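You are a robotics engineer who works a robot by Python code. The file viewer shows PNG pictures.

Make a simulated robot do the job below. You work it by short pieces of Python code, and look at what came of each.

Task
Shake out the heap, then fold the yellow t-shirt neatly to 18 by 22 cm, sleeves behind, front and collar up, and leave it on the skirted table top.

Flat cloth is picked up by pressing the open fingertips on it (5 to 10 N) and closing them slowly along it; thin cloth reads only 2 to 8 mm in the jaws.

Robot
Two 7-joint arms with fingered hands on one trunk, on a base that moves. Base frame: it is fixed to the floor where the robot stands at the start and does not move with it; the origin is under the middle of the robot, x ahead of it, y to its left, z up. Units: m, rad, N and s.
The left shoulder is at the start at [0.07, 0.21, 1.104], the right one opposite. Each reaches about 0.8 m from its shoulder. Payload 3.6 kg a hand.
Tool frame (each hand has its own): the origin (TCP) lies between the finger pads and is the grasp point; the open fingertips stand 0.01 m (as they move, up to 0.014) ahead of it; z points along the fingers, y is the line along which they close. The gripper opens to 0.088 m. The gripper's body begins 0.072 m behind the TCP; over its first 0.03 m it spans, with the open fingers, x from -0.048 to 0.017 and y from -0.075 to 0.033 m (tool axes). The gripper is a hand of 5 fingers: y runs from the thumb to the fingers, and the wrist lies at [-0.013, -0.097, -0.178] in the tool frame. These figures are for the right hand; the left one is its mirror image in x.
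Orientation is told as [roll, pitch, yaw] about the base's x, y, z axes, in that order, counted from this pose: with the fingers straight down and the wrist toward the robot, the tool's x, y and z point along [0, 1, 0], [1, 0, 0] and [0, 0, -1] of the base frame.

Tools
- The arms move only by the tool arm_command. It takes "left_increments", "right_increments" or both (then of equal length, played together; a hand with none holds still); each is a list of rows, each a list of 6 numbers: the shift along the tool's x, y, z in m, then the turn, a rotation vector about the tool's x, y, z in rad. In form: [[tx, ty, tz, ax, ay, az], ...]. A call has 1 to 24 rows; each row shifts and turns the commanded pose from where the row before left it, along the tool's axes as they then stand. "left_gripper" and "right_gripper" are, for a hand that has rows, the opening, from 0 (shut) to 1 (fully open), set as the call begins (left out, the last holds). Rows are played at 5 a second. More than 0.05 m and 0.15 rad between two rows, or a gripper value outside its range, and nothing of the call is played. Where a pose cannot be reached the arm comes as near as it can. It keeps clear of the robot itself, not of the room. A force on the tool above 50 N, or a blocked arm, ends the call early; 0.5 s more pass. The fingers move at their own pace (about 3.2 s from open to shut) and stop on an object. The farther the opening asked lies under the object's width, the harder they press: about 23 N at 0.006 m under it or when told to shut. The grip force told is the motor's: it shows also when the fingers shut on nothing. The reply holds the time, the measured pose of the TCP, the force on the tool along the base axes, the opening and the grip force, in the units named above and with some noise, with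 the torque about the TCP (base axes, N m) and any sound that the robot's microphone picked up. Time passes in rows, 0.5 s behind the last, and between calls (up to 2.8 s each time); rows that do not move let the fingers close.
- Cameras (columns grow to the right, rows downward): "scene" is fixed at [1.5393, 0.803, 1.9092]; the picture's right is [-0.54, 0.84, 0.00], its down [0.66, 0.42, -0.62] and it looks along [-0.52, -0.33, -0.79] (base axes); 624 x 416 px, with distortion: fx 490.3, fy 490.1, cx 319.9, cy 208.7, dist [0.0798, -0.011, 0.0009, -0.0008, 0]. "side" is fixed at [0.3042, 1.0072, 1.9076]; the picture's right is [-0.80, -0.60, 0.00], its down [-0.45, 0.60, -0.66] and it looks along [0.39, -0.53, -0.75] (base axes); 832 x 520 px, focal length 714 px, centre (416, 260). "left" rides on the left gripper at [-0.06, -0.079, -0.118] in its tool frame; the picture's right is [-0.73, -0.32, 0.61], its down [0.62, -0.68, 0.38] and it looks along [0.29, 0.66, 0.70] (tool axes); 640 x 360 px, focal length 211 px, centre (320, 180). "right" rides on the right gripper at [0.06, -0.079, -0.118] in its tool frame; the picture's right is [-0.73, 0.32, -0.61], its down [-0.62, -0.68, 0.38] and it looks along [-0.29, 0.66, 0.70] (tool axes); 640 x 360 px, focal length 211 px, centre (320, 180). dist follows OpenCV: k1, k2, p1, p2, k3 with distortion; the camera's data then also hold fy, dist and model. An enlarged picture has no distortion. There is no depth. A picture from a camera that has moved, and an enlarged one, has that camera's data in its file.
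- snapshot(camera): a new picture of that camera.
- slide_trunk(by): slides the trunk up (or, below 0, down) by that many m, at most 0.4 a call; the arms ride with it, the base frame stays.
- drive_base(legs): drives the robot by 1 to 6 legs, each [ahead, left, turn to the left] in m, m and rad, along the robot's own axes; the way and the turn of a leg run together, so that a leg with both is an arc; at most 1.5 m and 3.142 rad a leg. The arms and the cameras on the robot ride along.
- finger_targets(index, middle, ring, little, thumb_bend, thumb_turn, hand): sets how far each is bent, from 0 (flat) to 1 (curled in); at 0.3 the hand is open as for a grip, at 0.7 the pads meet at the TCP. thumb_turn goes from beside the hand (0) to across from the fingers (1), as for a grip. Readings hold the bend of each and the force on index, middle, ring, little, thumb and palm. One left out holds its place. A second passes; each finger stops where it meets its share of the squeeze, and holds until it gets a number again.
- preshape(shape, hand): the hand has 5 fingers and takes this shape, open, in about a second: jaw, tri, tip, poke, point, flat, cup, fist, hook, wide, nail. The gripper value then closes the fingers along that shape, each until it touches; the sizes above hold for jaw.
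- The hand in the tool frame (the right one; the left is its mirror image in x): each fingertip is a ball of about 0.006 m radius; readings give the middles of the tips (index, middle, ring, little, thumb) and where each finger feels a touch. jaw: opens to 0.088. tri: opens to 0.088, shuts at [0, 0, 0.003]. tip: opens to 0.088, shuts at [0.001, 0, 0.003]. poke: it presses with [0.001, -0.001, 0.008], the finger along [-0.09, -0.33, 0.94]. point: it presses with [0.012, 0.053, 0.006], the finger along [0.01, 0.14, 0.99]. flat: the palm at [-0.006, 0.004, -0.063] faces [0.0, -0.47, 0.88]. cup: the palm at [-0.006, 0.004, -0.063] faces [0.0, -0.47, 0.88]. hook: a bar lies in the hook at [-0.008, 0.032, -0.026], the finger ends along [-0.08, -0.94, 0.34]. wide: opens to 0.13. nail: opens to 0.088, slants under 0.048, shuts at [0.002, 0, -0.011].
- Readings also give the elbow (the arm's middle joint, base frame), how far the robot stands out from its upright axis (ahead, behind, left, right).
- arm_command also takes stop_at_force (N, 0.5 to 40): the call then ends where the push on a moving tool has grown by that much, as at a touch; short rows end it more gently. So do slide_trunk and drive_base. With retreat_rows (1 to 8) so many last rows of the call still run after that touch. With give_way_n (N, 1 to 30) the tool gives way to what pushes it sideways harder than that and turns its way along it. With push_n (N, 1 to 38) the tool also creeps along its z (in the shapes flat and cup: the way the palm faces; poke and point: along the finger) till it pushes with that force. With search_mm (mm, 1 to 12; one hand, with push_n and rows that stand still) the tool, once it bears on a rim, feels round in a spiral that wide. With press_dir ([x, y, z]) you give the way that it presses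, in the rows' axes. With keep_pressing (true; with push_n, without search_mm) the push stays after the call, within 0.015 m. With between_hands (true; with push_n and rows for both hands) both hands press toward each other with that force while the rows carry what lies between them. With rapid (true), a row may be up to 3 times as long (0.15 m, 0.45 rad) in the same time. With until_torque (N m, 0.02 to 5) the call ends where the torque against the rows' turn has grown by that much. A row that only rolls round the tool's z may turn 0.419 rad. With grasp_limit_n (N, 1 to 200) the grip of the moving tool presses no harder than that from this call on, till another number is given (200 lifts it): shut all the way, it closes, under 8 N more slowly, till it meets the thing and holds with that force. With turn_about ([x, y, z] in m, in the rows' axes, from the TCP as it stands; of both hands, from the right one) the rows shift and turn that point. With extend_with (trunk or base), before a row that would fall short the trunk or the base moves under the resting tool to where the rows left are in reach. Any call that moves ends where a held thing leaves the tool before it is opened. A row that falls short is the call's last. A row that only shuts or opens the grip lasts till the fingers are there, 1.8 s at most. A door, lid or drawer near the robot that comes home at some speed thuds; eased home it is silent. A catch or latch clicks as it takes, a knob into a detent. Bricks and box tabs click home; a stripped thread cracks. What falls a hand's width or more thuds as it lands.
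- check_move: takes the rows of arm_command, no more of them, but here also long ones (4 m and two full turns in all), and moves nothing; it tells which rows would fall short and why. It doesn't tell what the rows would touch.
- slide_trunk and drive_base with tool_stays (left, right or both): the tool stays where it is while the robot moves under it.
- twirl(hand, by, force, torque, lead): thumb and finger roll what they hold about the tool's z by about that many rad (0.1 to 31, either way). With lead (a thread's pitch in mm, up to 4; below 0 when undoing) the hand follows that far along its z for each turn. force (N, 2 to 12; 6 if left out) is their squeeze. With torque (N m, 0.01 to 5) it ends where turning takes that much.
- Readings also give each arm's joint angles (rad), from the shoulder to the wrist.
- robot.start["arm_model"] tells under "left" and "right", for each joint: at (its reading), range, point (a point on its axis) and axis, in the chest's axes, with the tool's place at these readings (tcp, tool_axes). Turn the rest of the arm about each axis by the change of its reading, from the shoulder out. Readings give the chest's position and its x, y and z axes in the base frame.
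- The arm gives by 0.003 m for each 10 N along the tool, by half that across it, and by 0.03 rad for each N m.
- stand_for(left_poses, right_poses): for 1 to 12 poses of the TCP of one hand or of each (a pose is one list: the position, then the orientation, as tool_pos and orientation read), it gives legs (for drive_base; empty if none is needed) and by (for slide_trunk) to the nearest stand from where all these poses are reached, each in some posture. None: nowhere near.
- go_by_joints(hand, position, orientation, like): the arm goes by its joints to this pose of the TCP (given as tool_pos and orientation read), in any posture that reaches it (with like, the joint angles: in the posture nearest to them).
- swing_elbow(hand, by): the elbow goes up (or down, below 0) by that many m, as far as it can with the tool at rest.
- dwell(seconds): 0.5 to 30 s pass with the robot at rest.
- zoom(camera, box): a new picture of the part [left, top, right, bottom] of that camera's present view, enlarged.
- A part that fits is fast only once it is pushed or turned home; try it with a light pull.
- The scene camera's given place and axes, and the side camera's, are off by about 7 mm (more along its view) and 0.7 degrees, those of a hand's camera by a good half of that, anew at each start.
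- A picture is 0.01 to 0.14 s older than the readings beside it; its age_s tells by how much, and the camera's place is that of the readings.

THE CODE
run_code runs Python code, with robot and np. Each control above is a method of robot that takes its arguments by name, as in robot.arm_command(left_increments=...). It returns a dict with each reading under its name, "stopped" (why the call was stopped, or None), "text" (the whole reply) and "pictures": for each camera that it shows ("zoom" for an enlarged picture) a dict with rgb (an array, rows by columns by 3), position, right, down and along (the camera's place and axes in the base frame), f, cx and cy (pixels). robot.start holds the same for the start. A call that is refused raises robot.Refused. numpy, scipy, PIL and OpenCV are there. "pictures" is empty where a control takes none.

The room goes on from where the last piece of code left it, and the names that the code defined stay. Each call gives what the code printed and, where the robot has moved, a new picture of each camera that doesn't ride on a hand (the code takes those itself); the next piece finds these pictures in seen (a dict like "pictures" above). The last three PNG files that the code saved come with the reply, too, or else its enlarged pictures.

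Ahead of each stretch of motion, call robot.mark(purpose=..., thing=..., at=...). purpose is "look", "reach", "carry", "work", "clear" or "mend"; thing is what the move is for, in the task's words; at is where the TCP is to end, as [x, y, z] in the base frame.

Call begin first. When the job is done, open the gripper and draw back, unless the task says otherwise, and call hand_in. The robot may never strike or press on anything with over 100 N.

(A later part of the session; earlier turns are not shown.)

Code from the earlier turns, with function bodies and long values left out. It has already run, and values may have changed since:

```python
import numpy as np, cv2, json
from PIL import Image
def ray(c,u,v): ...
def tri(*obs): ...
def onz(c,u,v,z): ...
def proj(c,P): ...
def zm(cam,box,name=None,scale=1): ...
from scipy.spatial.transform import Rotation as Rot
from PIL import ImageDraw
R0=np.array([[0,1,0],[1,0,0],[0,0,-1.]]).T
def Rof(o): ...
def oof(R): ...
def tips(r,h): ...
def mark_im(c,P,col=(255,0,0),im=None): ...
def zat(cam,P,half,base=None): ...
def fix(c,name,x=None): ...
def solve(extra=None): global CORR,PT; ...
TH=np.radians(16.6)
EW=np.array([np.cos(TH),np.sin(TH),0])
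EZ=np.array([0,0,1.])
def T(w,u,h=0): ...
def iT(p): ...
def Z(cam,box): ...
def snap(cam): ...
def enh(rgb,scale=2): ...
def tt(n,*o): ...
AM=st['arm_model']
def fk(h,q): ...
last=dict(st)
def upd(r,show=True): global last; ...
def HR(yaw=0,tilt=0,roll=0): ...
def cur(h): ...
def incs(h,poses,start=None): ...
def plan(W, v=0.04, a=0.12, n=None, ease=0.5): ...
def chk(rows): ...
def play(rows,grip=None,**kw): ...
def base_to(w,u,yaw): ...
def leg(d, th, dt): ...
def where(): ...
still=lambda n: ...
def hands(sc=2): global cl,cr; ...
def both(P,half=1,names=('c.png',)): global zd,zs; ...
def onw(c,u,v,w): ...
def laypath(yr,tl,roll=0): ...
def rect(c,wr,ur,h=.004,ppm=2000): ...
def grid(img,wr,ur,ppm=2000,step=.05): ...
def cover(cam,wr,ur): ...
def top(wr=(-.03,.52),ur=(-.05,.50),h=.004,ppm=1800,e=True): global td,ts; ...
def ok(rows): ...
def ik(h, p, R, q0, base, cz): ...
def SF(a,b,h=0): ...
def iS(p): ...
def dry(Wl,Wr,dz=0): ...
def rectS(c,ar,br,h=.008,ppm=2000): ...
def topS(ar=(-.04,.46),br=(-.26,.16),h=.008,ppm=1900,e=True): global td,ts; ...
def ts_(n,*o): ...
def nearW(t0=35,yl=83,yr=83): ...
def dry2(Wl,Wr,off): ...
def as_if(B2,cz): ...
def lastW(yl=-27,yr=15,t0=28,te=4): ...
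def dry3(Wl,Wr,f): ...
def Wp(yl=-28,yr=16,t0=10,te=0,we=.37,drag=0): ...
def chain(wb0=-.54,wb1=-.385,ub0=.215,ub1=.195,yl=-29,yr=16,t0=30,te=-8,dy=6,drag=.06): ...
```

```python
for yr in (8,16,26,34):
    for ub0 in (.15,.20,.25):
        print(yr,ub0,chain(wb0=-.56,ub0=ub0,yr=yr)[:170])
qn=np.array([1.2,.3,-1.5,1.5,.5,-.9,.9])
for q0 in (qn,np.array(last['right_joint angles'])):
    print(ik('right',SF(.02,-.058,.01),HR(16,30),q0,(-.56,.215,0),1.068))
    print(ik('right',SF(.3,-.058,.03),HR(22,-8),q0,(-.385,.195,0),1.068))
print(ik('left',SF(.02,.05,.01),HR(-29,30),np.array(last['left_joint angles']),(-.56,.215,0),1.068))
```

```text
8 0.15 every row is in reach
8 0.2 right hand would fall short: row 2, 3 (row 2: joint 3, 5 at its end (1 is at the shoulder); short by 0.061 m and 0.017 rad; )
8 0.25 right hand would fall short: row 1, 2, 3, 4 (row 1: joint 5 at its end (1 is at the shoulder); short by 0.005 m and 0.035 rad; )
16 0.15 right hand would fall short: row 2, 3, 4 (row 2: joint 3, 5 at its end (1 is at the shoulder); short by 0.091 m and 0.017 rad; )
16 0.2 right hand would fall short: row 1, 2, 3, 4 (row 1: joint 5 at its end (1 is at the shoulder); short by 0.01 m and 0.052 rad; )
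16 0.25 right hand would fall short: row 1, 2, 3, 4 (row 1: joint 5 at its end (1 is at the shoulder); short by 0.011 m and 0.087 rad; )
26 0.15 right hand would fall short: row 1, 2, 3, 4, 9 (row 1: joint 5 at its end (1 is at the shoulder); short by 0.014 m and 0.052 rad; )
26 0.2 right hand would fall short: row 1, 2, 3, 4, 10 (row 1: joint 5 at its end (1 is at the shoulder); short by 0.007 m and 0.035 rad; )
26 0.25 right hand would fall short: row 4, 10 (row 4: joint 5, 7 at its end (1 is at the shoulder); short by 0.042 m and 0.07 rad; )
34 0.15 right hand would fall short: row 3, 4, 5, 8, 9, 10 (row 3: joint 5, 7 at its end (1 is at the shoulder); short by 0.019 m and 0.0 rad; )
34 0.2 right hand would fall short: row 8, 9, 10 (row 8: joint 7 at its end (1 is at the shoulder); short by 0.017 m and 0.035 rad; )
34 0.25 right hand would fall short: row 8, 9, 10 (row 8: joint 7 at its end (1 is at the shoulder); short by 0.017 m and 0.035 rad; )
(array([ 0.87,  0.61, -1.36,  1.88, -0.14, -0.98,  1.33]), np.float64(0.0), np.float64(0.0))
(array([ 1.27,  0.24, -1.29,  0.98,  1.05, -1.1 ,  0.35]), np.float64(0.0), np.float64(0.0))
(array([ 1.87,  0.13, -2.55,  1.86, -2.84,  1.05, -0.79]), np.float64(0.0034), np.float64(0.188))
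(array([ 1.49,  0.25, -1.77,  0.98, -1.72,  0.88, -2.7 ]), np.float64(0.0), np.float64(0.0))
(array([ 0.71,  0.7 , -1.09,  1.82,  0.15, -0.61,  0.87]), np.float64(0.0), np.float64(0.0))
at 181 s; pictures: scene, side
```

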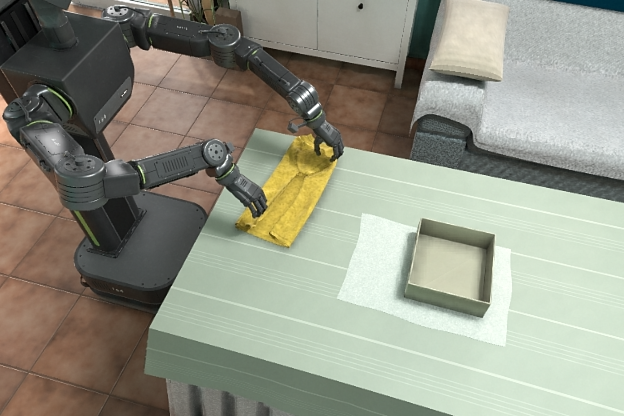

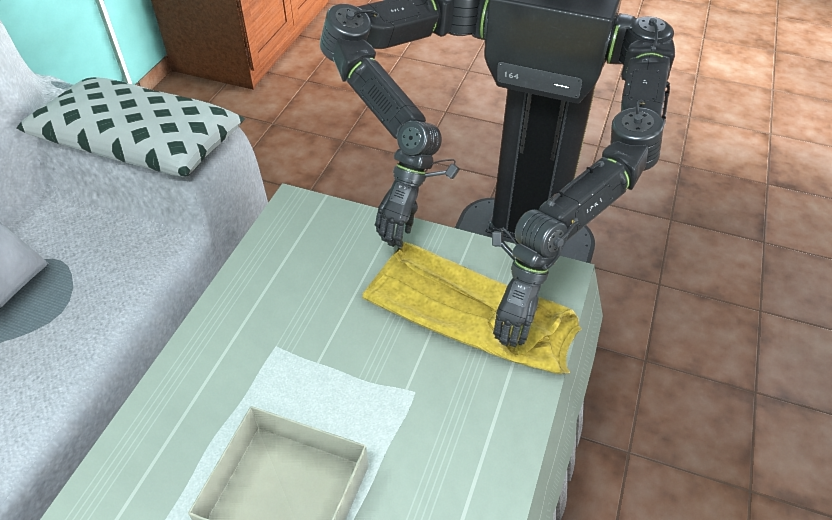

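```python
cz=last['chest position'][2]
B0=(-.55,.21,0)
f0=as_if(B0,cz)
pR,RR=f0(SF(.0,-.075,.13),HR(16,26));pL,RL=f0(SF(-.01,.068,.13),HR(-29,26))
x,y,th=last['robot x, y, heading'];bn=(*iT(np.array([x,y,0]))[:2],np.degrees(th-TH))
qa=np.array(last['right_joint angles'])
qb,e1,e2=ik('right',pR,RR,np.array([1.0,.5,-1.4,1.8,0,-.9,1.2]),bn,cz);print(qb,e1,e2,iT(pR),iT(pL))
Bm=Rot.from_euler('z',th).as_matrix();o=np.array([x,y,cz])
for s in np.linspace(0,1,11):
    p,R=fk('right',qa+(qb-qa)*s);p=o+Bm@p;R=Bm@R
    print(round(s,1),iT(p).round(3),iT(p+R@[.06,-.079,-.118]).round(3),iT(p+R@[-.013,-.097,-.178]).round(3))
print(iT(cur('left')[0]),iT(np.array(last['left_elbow'])) if 'left_elbow' in last else [k for k in last if 'elbow' in k])
```

```text
[ 1.12  0.7  -1.29  2.18  0.27 -1.27  1.2 ] 0.0 0.0 [0.2797 0.0822 0.13  ] [0.1366 0.0908 0.13  ]
0.0 [0.386 0.135 0.094] [0.316 0.064 0.212] [0.386 0.037 0.272]
0.1 [0.294 0.095 0.091] [0.287 0.057 0.24 ] [0.374 0.025 0.264]
0.2 [0.22  0.062 0.122] [0.28  0.06  0.264] [0.364 0.014 0.258]
0.3 [0.173 0.047 0.174] [0.29  0.07  0.272] [0.355 0.002 0.253]
0.4 [0.156 0.051 0.226] [0.304 0.075 0.258] [ 0.348 -0.01   0.25 ]
0.5 [0.162 0.071 0.262] [0.313 0.068 0.229] [ 0.342 -0.022  0.248]
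0.6 [0.184 0.096 0.273] [0.309 0.045 0.199] [ 0.338 -0.034  0.247]
0.7 [0.212 0.116 0.258] [0.295 0.012 0.18 ] [ 0.336 -0.044  0.247]
0.8 [0.238 0.122 0.223] [ 0.278 -0.02   0.178] [ 0.335 -0.055  0.247]
0.9 [0.262 0.11  0.179] [ 0.263 -0.044  0.19 ] [ 0.336 -0.066  0.248]
1.0 [0.281 0.081 0.133] [ 0.256 -0.054  0.204] [ 0.337 -0.076  0.25 ]
[0.1256 0.2748 0.0701] [-0.0108 -0.0719  0.293 ]
at 181 s; pictures: none, as the robot has not moved
```

```python
robot.mark(purpose='reach',thing="the yellow t-shirt's shoulders",at=[float(v) for v in SF(.02,0,.01)])
from scipy.spatial.transform import Rotation as Rot
def rpy(R): return [float(v) for v in Rot.from_matrix(R@R0.T).as_euler('xyz')]
print(np.abs(Rof(rpy(RR))-RR).max())
try:
    r=upd(robot.go_by_joints(hand='right',position=[float(v) for v in pR],orientation=rpy(RR),like=[float(v) for v in qb]))
    print(last['right_joint angles'])
    rows=plan({'left':[(pL,RL)]},v=.04,a=.12)
    if ok(rows): play(rows,grip={'left':.52})
    else: chk(rows)
except robot.Refused as e: print('refused',e)
where()
```

```text
2.220446049250313e-16
t 184.1 stopped None
  left [0.1256 0.2744 0.0703] ori [ 0.2  6.  83.2] F [0.3, 0.3, -0.4] w 0.0322 g 0.0 ff [0.1, 0.1, 0.0, 0.0, 0.0, 0.0]
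  right [0.2795 0.0818 0.13  ] ori [  0.2 -25.9 105.4] F [0.4, 0.8, 0.0] w 0.0285 g 0.1 ff [0.0, 0.0, 0.0, 0.0, 0.0, 0.0]
  > stops so far: 1
[1.185, 0.719, -1.361, 2.194, 0.281, -1.264, 1.26]
t 186.8 stopped None
  left [0.1355 0.091  0.1295] ori [ -0.1 -26.2  60.4] F [0.3, 0.7, 1.0] w 0.0454 g 0.1 ff [0.1, 0.0, 0.1, 0.1, 0.1, 0.0]
  right [0.2789 0.0819 0.1302] ori [ 1.000e-01 -2.590e+01  1.056e+02] F [0.9, 0.5, 0.4] w 0.0285 g 0.0 ff [0.1, 0.0, 0.0, 0.0, 0.0, 0.0]
  > left joints allow a turn about the tool's z of: [0.698, -0.698]
  > stops so far: 1
base [ 0.2263 -0.4482] 89.6 chest z 1.0682 [-0.604, 0.336]
at 187 s; pictures: scene, side
```

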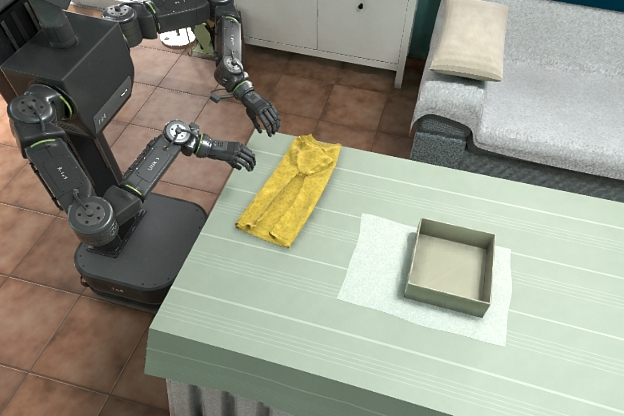

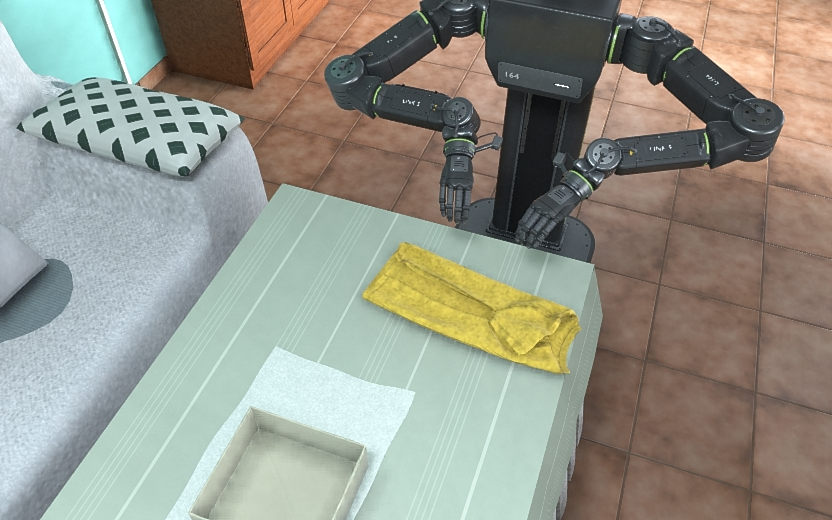

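```python
topS(ar=(-.05,.47),br=(-.16,.16),h=.012,ppm=1900)
print(iT(np.array(last['left_elbow'])),iT(np.array(last['right_elbow'])),[ (k,last[k]) for k in last if 'stands' in k])
both(SF(.06,0,.01),half=.55)
Image.fromarray(snap('scene')['rgb'][:220,330:]).resize((294*4,220*4),Image.LANCZOS).save('a.png')
```

```text
panel (988, 608, 3)
[-0.2165 -0.1775  0.292 ] [ 0.6181 -0.1467  0.221 ] [('stands out', [0.59, 0.27, 0.51, 0.46])]
side picture starts at column 624
at 187 s; pictures: top.png, c.png, a.png
```

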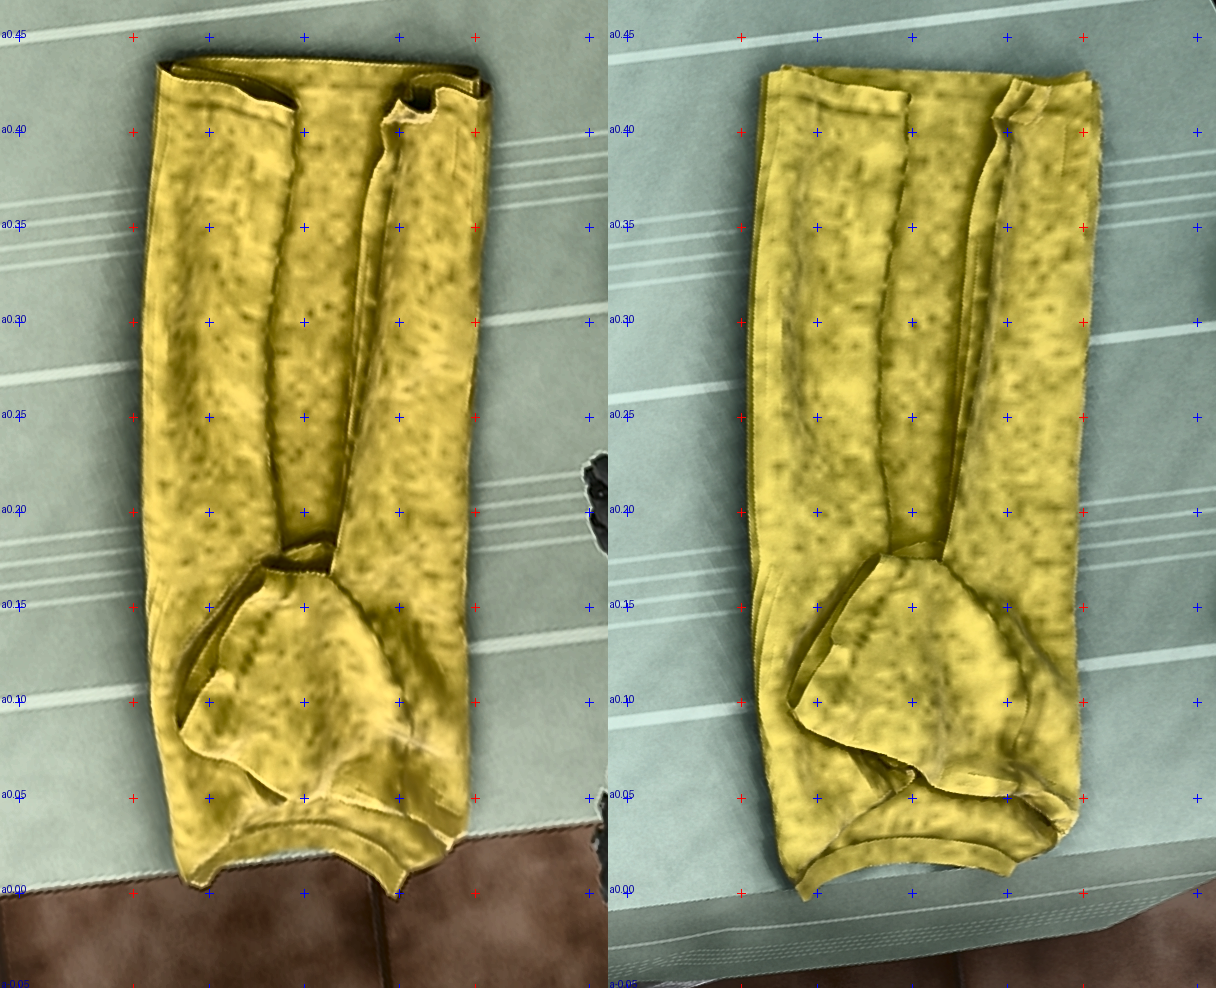

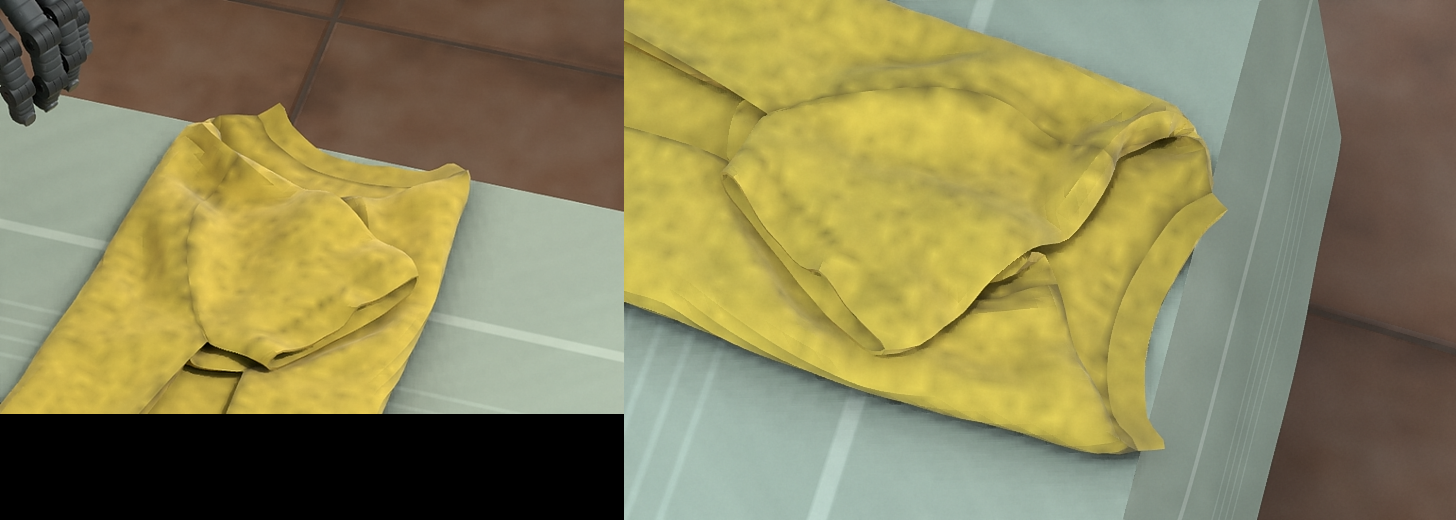

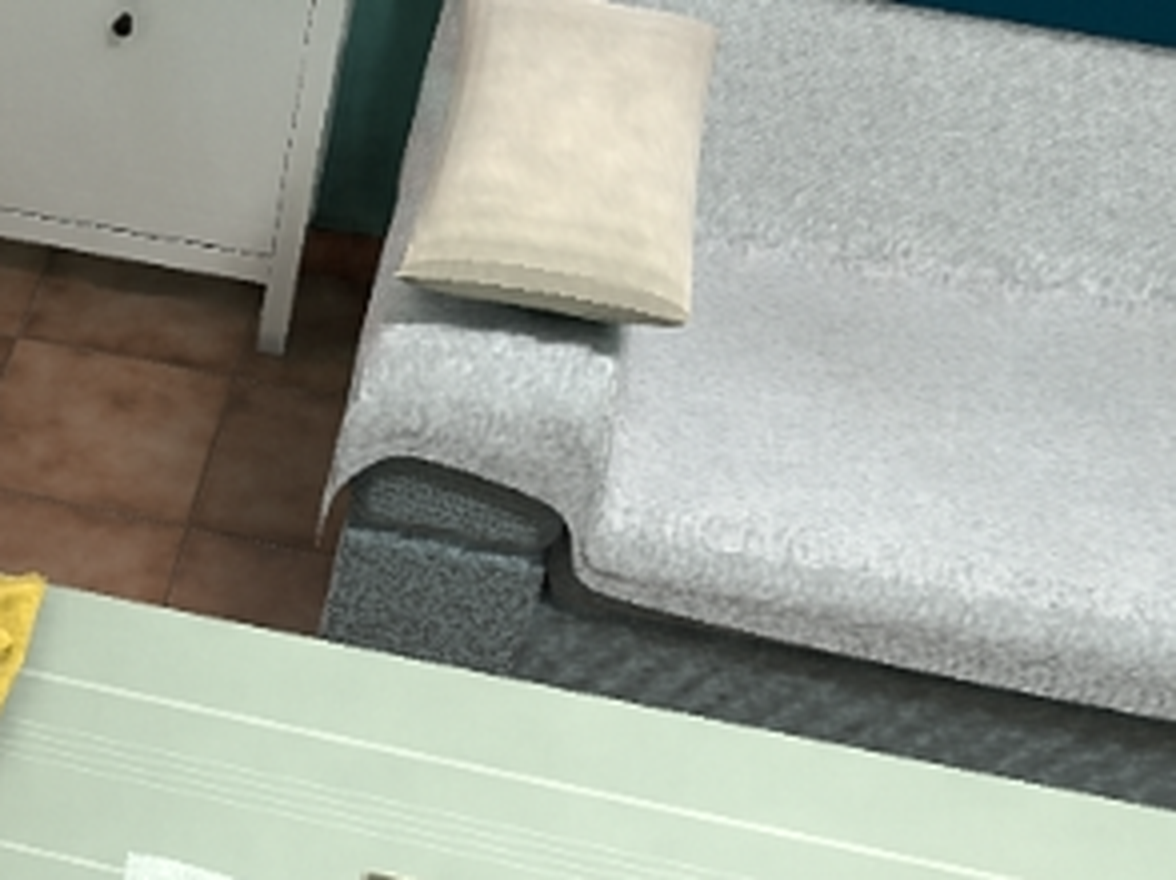

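```python
x,y,th=last['robot x, y, heading']
p1=T(-.35,-.34)[:2];th1=TH+np.radians(45);p2=T(B0[0],B0[1]-.005)[:2];th2=TH
legs=[leg(p1-np.array([x,y]),th,th1-th),leg(p2-p1,th1,th2-th1)];print(legs)
robot.mark(purpose='reach',thing="the yellow t-shirt's shoulders",at=[float(v) for v in SF(0,0,.13)])
r=upd(robot.drive_base(legs=legs));where()
hands()
```

```text
[[-0.1258503991690936, 0.5880852893145901, -0.777877180771493], [0.024409109732100608, 0.5952322160275882, -0.7853981633974483]]
t 193.1 stopped None
  left [-0.0195  0.2976  0.1293] ori [ -0.2 -26.2 -28.8] F [0.3, -0.4, 1.1] w 0.0454 g 0.0 ff [0.0, 0.1, 0.0, 0.0, 0.0, 0.1]
  right [-0.0266  0.1542  0.1301] ori [  0.  -25.9  16.4] F [0.7, -0.2, 0.0] w 0.0285 g 0.0 ff [0.1, 0.1, 0.0, 0.1, 0.1, 0.1]
  > stops so far: 1
base [-0.5595  0.1977] 0.6 chest z 1.0681 [-0.604, 0.336]
at 193 s; pictures: scene, side, a.png, b.png
```

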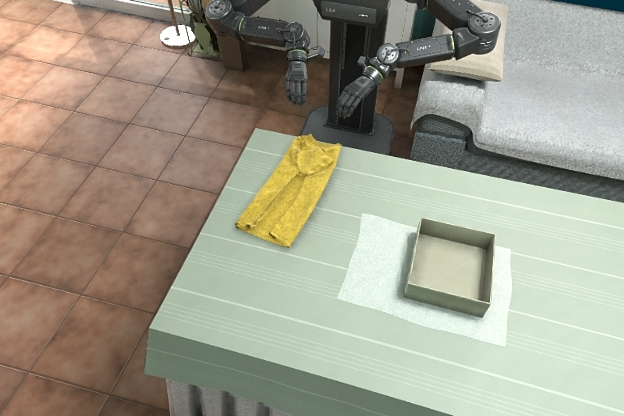

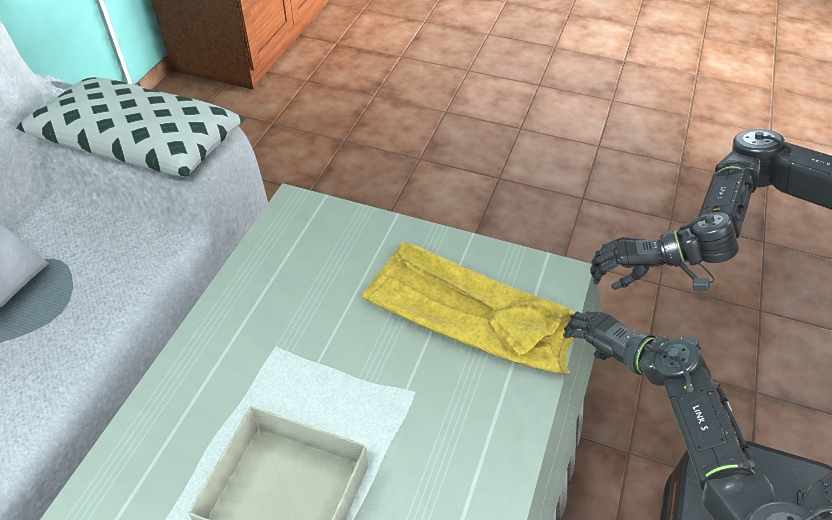

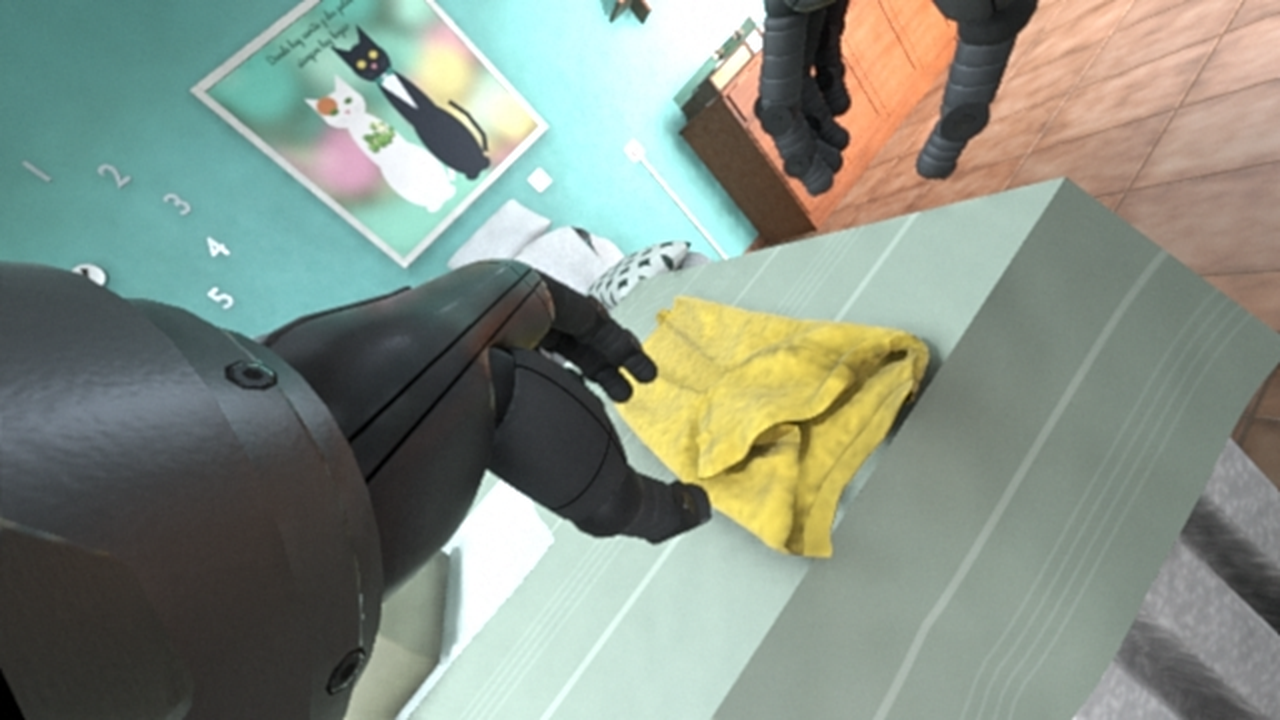

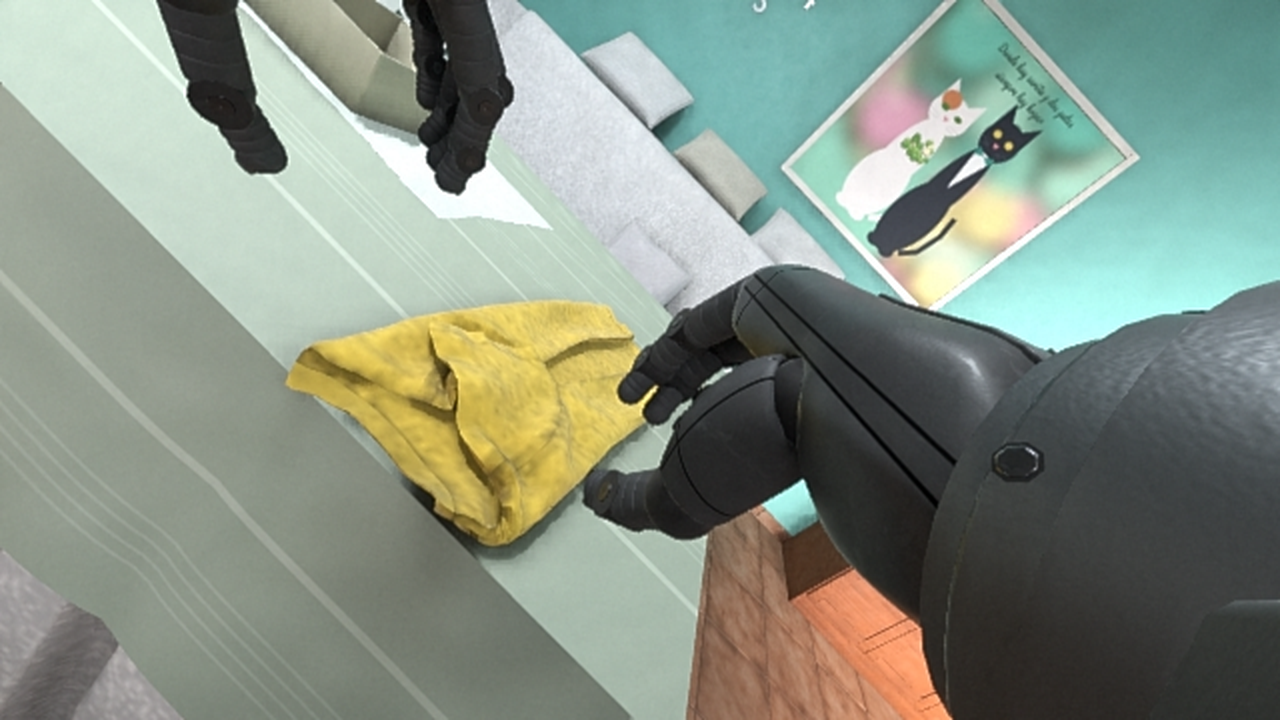

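```python
zl=Z('left',[320,130,500,310]);zr=Z('right',[120,130,300,310])
def ov(c,pts,lines=(),sc=1):
    im=Image.fromarray(c['rgb']);im=im.resize((int(im.width*sc),int(im.height*sc)),Image.LANCZOS);d=ImageDraw.Draw(im)
    for L in lines:
        uv=proj(c,L)*sc
        for u,v in uv: d.ellipse([u-1.5,v-1.5,u+1.5,v+1.5],fill=(255,0,0))
    for n,p in pts.items():
        u,v=proj(c,p)[0]*sc;d.line([u-5,v,u+5,v],fill=(0,0,255));d.line([u,v-5,u,v+5],fill=(0,0,255));d.text((u+5,v+3),n,fill=(0,0,255))
    return im
edge=[T(0,u,0) for u in np.arange(0,.4,.01)]
pts={'L':SF(.04,.05,.012),'R':SF(.06,-.058,.02),'nl':SF(-.003,.055,.008),'nr':SF(0,-.052,.012)}
ov(zl,pts,[edge],2.5).save('a.png');ov(zr,pts,[edge],2.5).save('b.png');print(zl['rgb'].shape)
```

```text
(360, 640, 3)
at 193 s; pictures: a.png, b.png
```

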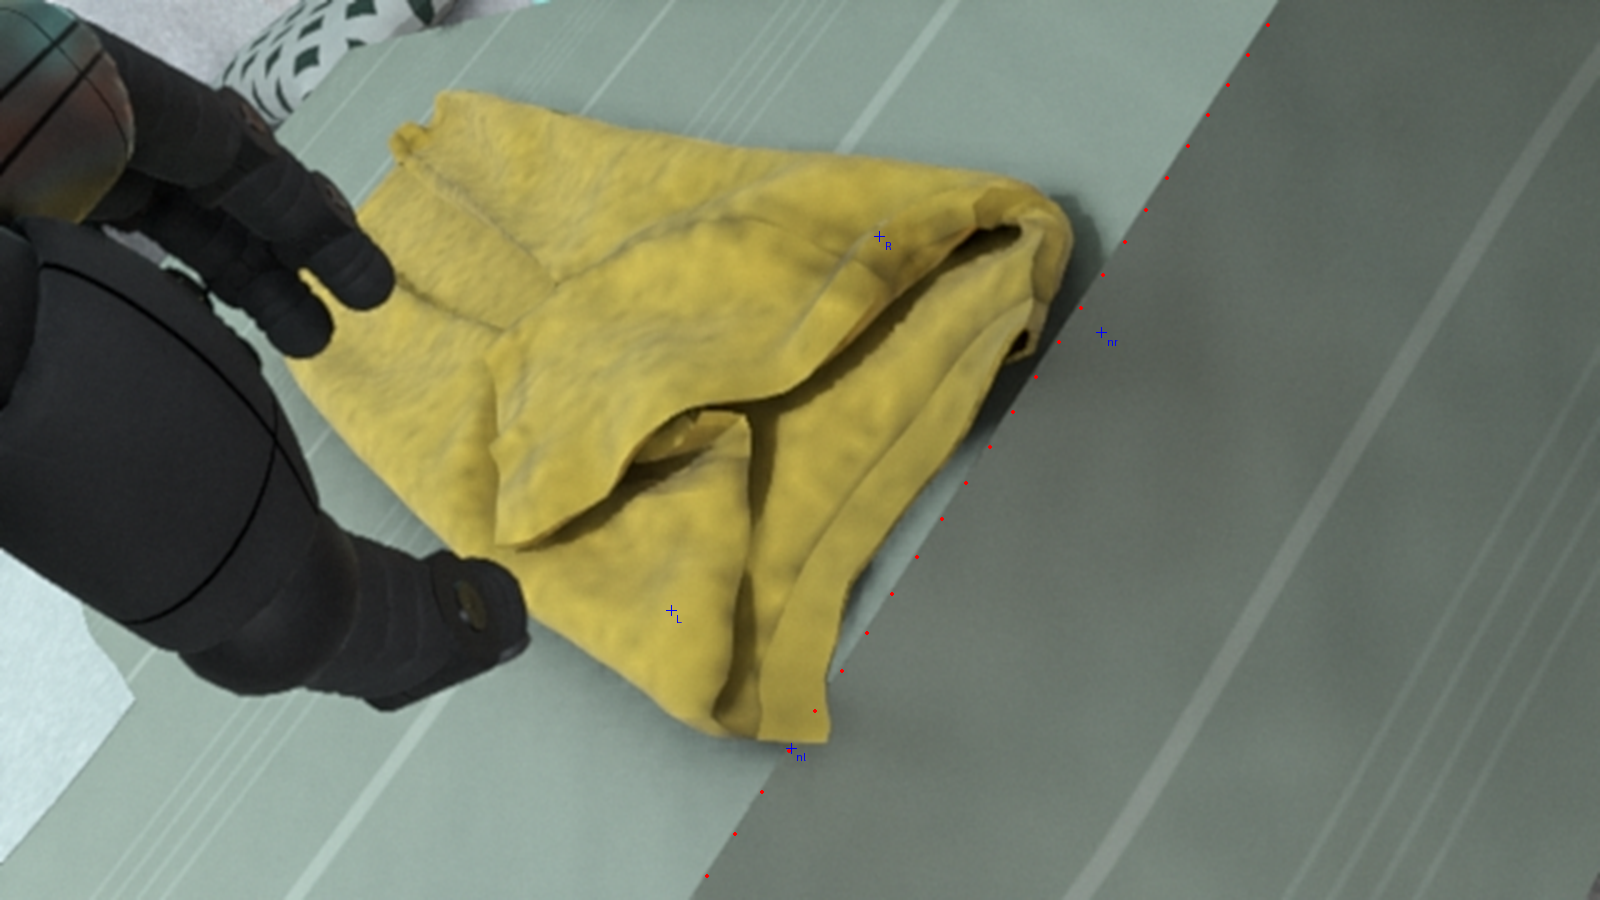

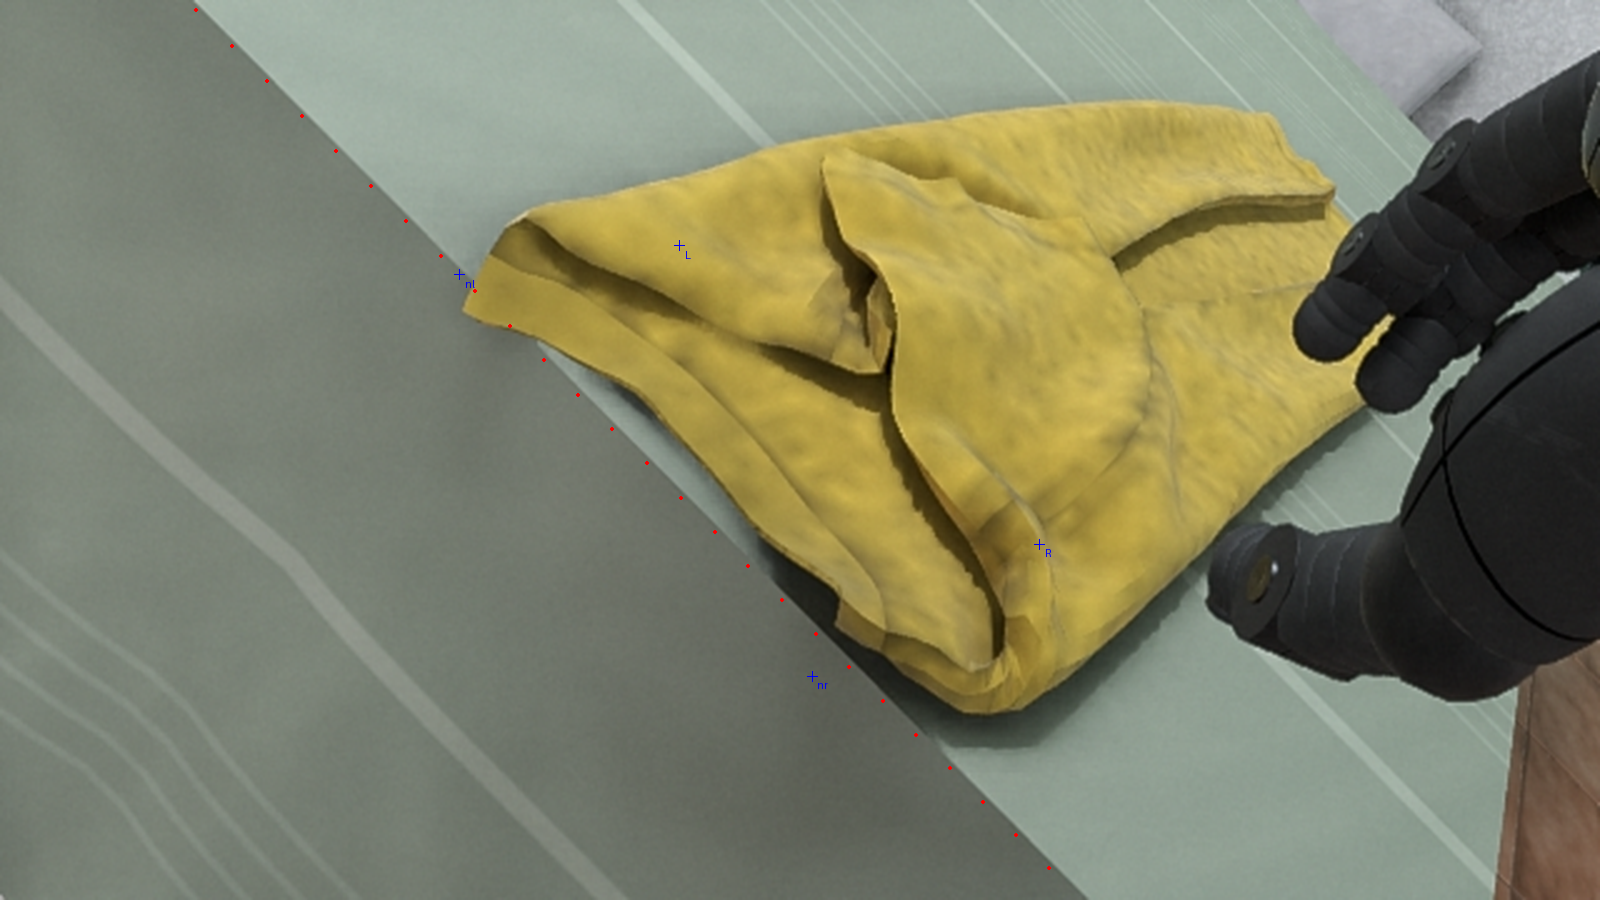

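```python
for n,a,b in (('neck L',(828,741),(463,311)),('rib base L',(759,740),(489,254)),('neck R',(1031,297),(837,625)),('rib base R',(1045,300),(884,635)),('flap apex L',(714,717),(525,215)),('flap sh L',(748,417),(884,373)),('flap R edge',(975,226),(1003,622)),('R seam end',(785,392),(895,420)),('cuff corner',(500,545),(825,158))):
    p,e=tri((zl,a[0]/2.5,a[1]/2.5),(zr,b[0]/2.5,b[1]/2.5));print(n,'T',iT(p),'S',iS(p),e)
print(np.array(last['left_fingertips']),np.array(last['right_fingertips']))
```

```text
neck L T [-0.0084  0.2843  0.0038] S [-0.0044  0.0491  0.0038] [0.0003, 0.0003]
rib base L T [0.0007 0.2924 0.0086] S [0.0036 0.0583 0.0086] [0.0004, 0.0004]
neck R T [-0.0125  0.1872  0.0254] S [ 0.0033 -0.0477  0.0254] [0.0026, 0.0026]
rib base R T [-0.0036  0.1798  0.0163] S [ 0.0131 -0.054   0.0163] [0.0008, 0.0008]
flap apex L T [0.0062 0.2945 0.0164] S [0.0088 0.061  0.0164] [0.0006, 0.0006]
flap sh L T [0.0498 0.2275 0.0152] S [ 0.0603 -0.0002  0.0152] [0.0007, 0.0007]
flap R edge T [0.0191 0.1639 0.0193] S [ 0.0375 -0.067   0.0193] [0.0004, 0.0004]
R seam end T [0.0459 0.2167 0.0123] S [ 0.0577 -0.0114  0.0123] [0.0003, 0.0003]
cuff corner T [0.0939 0.2908 0.0175] S [0.0963 0.068  0.0175] [0.0015, 0.0015]
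[[-0.006   0.0288  0.0029]
 [ 0.0093  0.0286  0.0026]
 [ 0.0235  0.0288 -0.0002]
 [ 0.0357  0.0304 -0.0096]
 [-0.0004 -0.0299  0.0033]] [[ 0.0052  0.0197  0.0025]
 [-0.0092  0.0202  0.0031]
 [-0.0232  0.0207  0.0002]
 [-0.0359  0.0223 -0.0097]
 [-0.0002 -0.0209  0.0022]]
at 193 s; pictures: none, as the robot has not moved
```

```python
RLp=HR(-22,30);RRp=HR(8,30);fo=np.array([0,.031,.003])
def pf(R,w,u,h): return T(w,u,h)-R@fo
gl=pf(RLp,.034,.273,.027);gr=pf(RRp,.040,.166,.029)
print(iT(gl),iT(gr),iT(gl+RLp@[0,-.032,.003]),iT(gr+RRp@[0,-.032,.003]))
rows=plan({'left':[(gl+EZ*.035-EW*.003,RLp),(gl,RLp)],'right':[(gr+EZ*.035-EW*.003,RRp),(gr,RRp)]},v=.016,a=.08)
print(len(rows['left']))
if ok(rows):
    robot.mark(purpose='reach',thing="the yellow t-shirt's shoulders",at=[float(v) for v in gl-EZ*.014])
    play(rows,grip={'left':.56,'right':.56})
    for h in ('left','right'): print(h,np.array([iT(p) for p in tips(last,h)]).round(4))
    hands()
else: chk(rows)
```

```text
[0.0077 0.2836 0.0141] [0.0119 0.1621 0.0161] [-0.0166  0.2934 -0.0045] [-0.014   0.1584 -0.0025]
9
t 196.0 stopped None
  left [0.0073 0.283  0.0146] ori [  0.  -30.1 -22.1] F [0.4, -0.3, 0.8] w 0.049 g 0.0 ff [0.1, 0.0, 0.0, 0.0, 0.0, 0.0]
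  right [0.0124 0.1609 0.0161] ori [ -0.1 -29.9   8.1] F [0.0, -0.3, 0.9] w 0.0477 g 0.1 ff [0.0, 0.1, 0.1, 0.0, 0.0, 0.0]
  > left joints allow a turn about the tool's z of: [5.585, -0.698]
  > right joints allow a turn about the tool's z of: [0.349, -1.571]
  > stops so far: 1
left [[ 0.031   0.2681  0.0271]
 [ 0.0368  0.2802  0.0276]
 [ 0.0406  0.2932  0.0304]
 [ 0.0426  0.3074  0.0404]
 [-0.0165  0.292  -0.0043]]
right [[ 0.0384  0.1701  0.0276]
 [ 0.0411  0.1552  0.0282]
 [ 0.0423  0.1422  0.0314]
 [ 0.0405  0.1293  0.0418]
 [-0.0133  0.1571 -0.0011]]
at 196 s; pictures: scene, side, a.png, b.png
```

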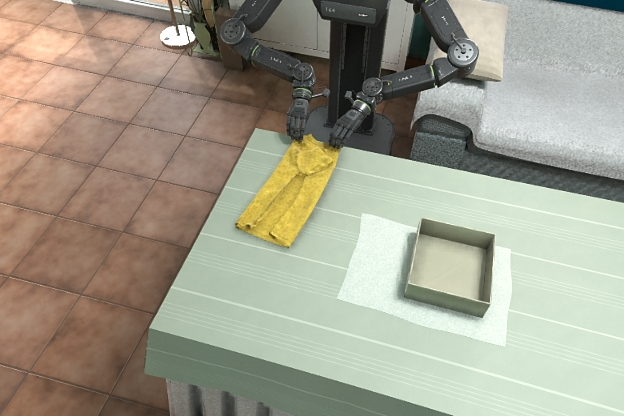

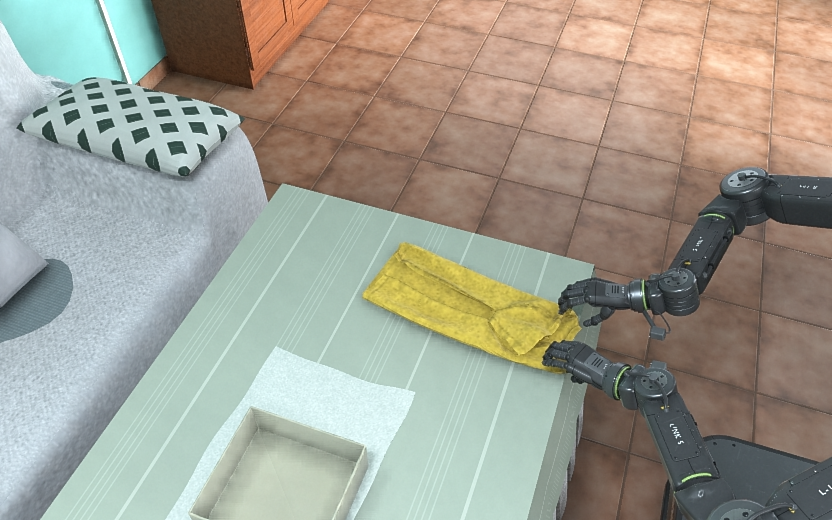

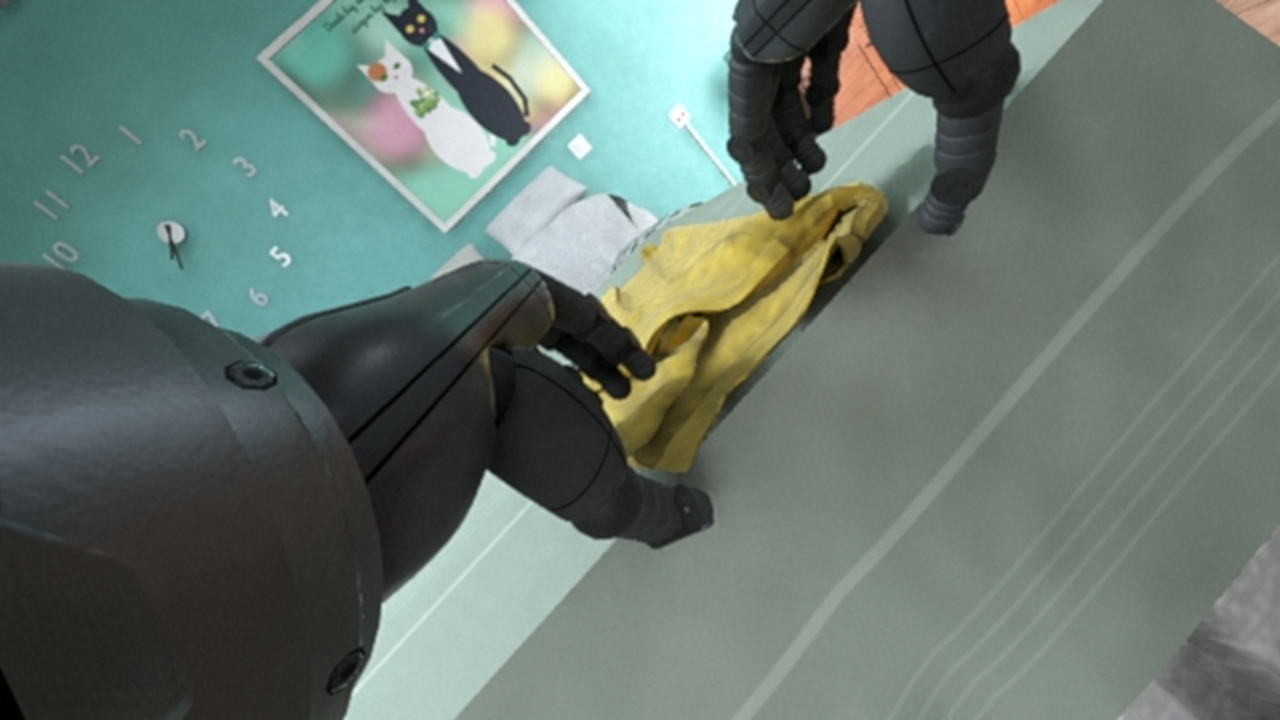

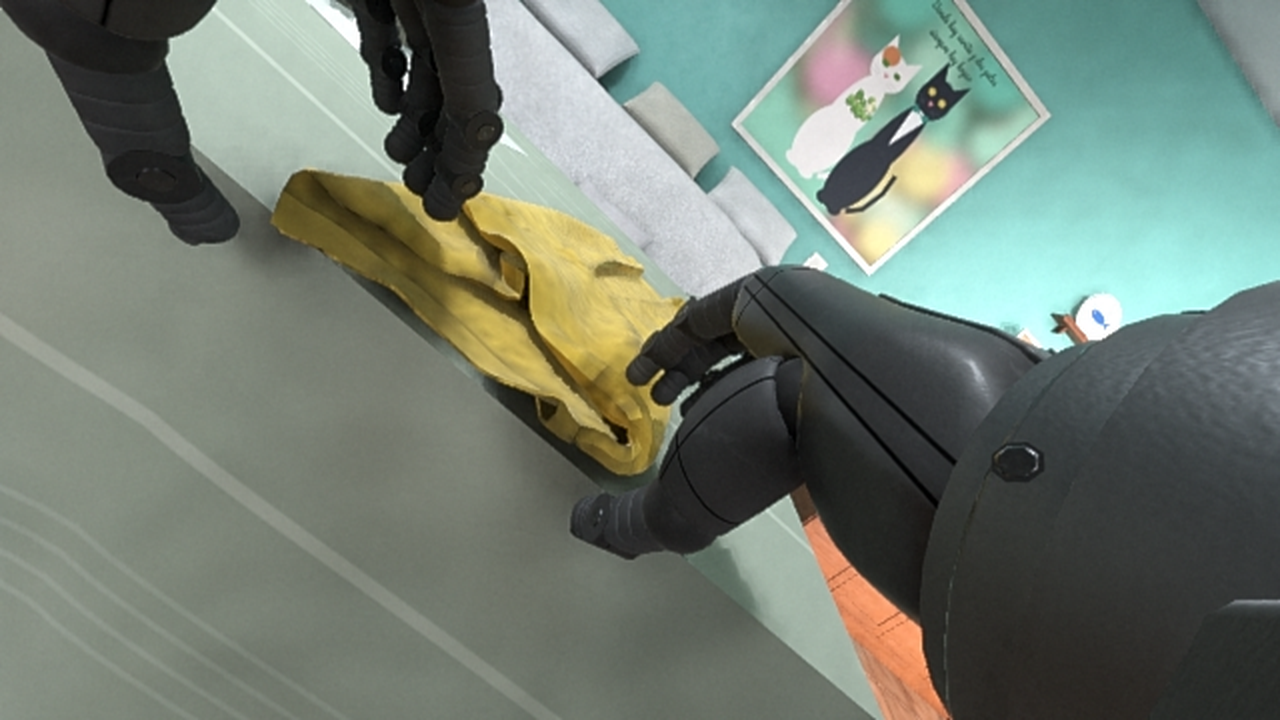

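```python
pd=[0,-.5,.866]
r=upd(robot.arm_command(left_increments=still(7),right_increments=still(7),push_n=5,press_dir=pd))
for h in ('left','right'): print(h,np.array([iT(p) for p in tips(last,h)]).round(4))
hands()
```

```text
t 197.8 stopped None
  left [0.007  0.283  0.0093] ori [  0.  -30.1 -22.1] F [0.5, -0.1, 0.8] w 0.049 g 0.0 ff [0.1, 0.0, 0.0, 0.1, 0.0, 0.1]
  right [0.0123 0.1604 0.0039] ori [ -0.1 -29.9   8.1] F [0.3, -0.1, 0.6] w 0.0477 g 0.1 ff [0.0, 0.0, 0.0, 0.0, 0.0, 0.0]
  > left joints allow a turn about the tool's z of: [5.585, -0.698]
  > right joints allow a turn about the tool's z of: [0.349, -5.934]
  > stops so far: 1
left [[ 0.0308  0.268   0.0218]
 [ 0.0366  0.2802  0.0223]
 [ 0.0404  0.2932  0.0251]
 [ 0.0424  0.3074  0.0351]
 [-0.0167  0.292  -0.0096]]
right [[ 0.0383  0.1696  0.0154]
 [ 0.0411  0.1546  0.016 ]
 [ 0.0422  0.1417  0.0192]
 [ 0.0405  0.1288  0.0296]
 [-0.0134  0.1566 -0.0133]]
at 198 s; pictures: scene, side, a.png, b.png
```

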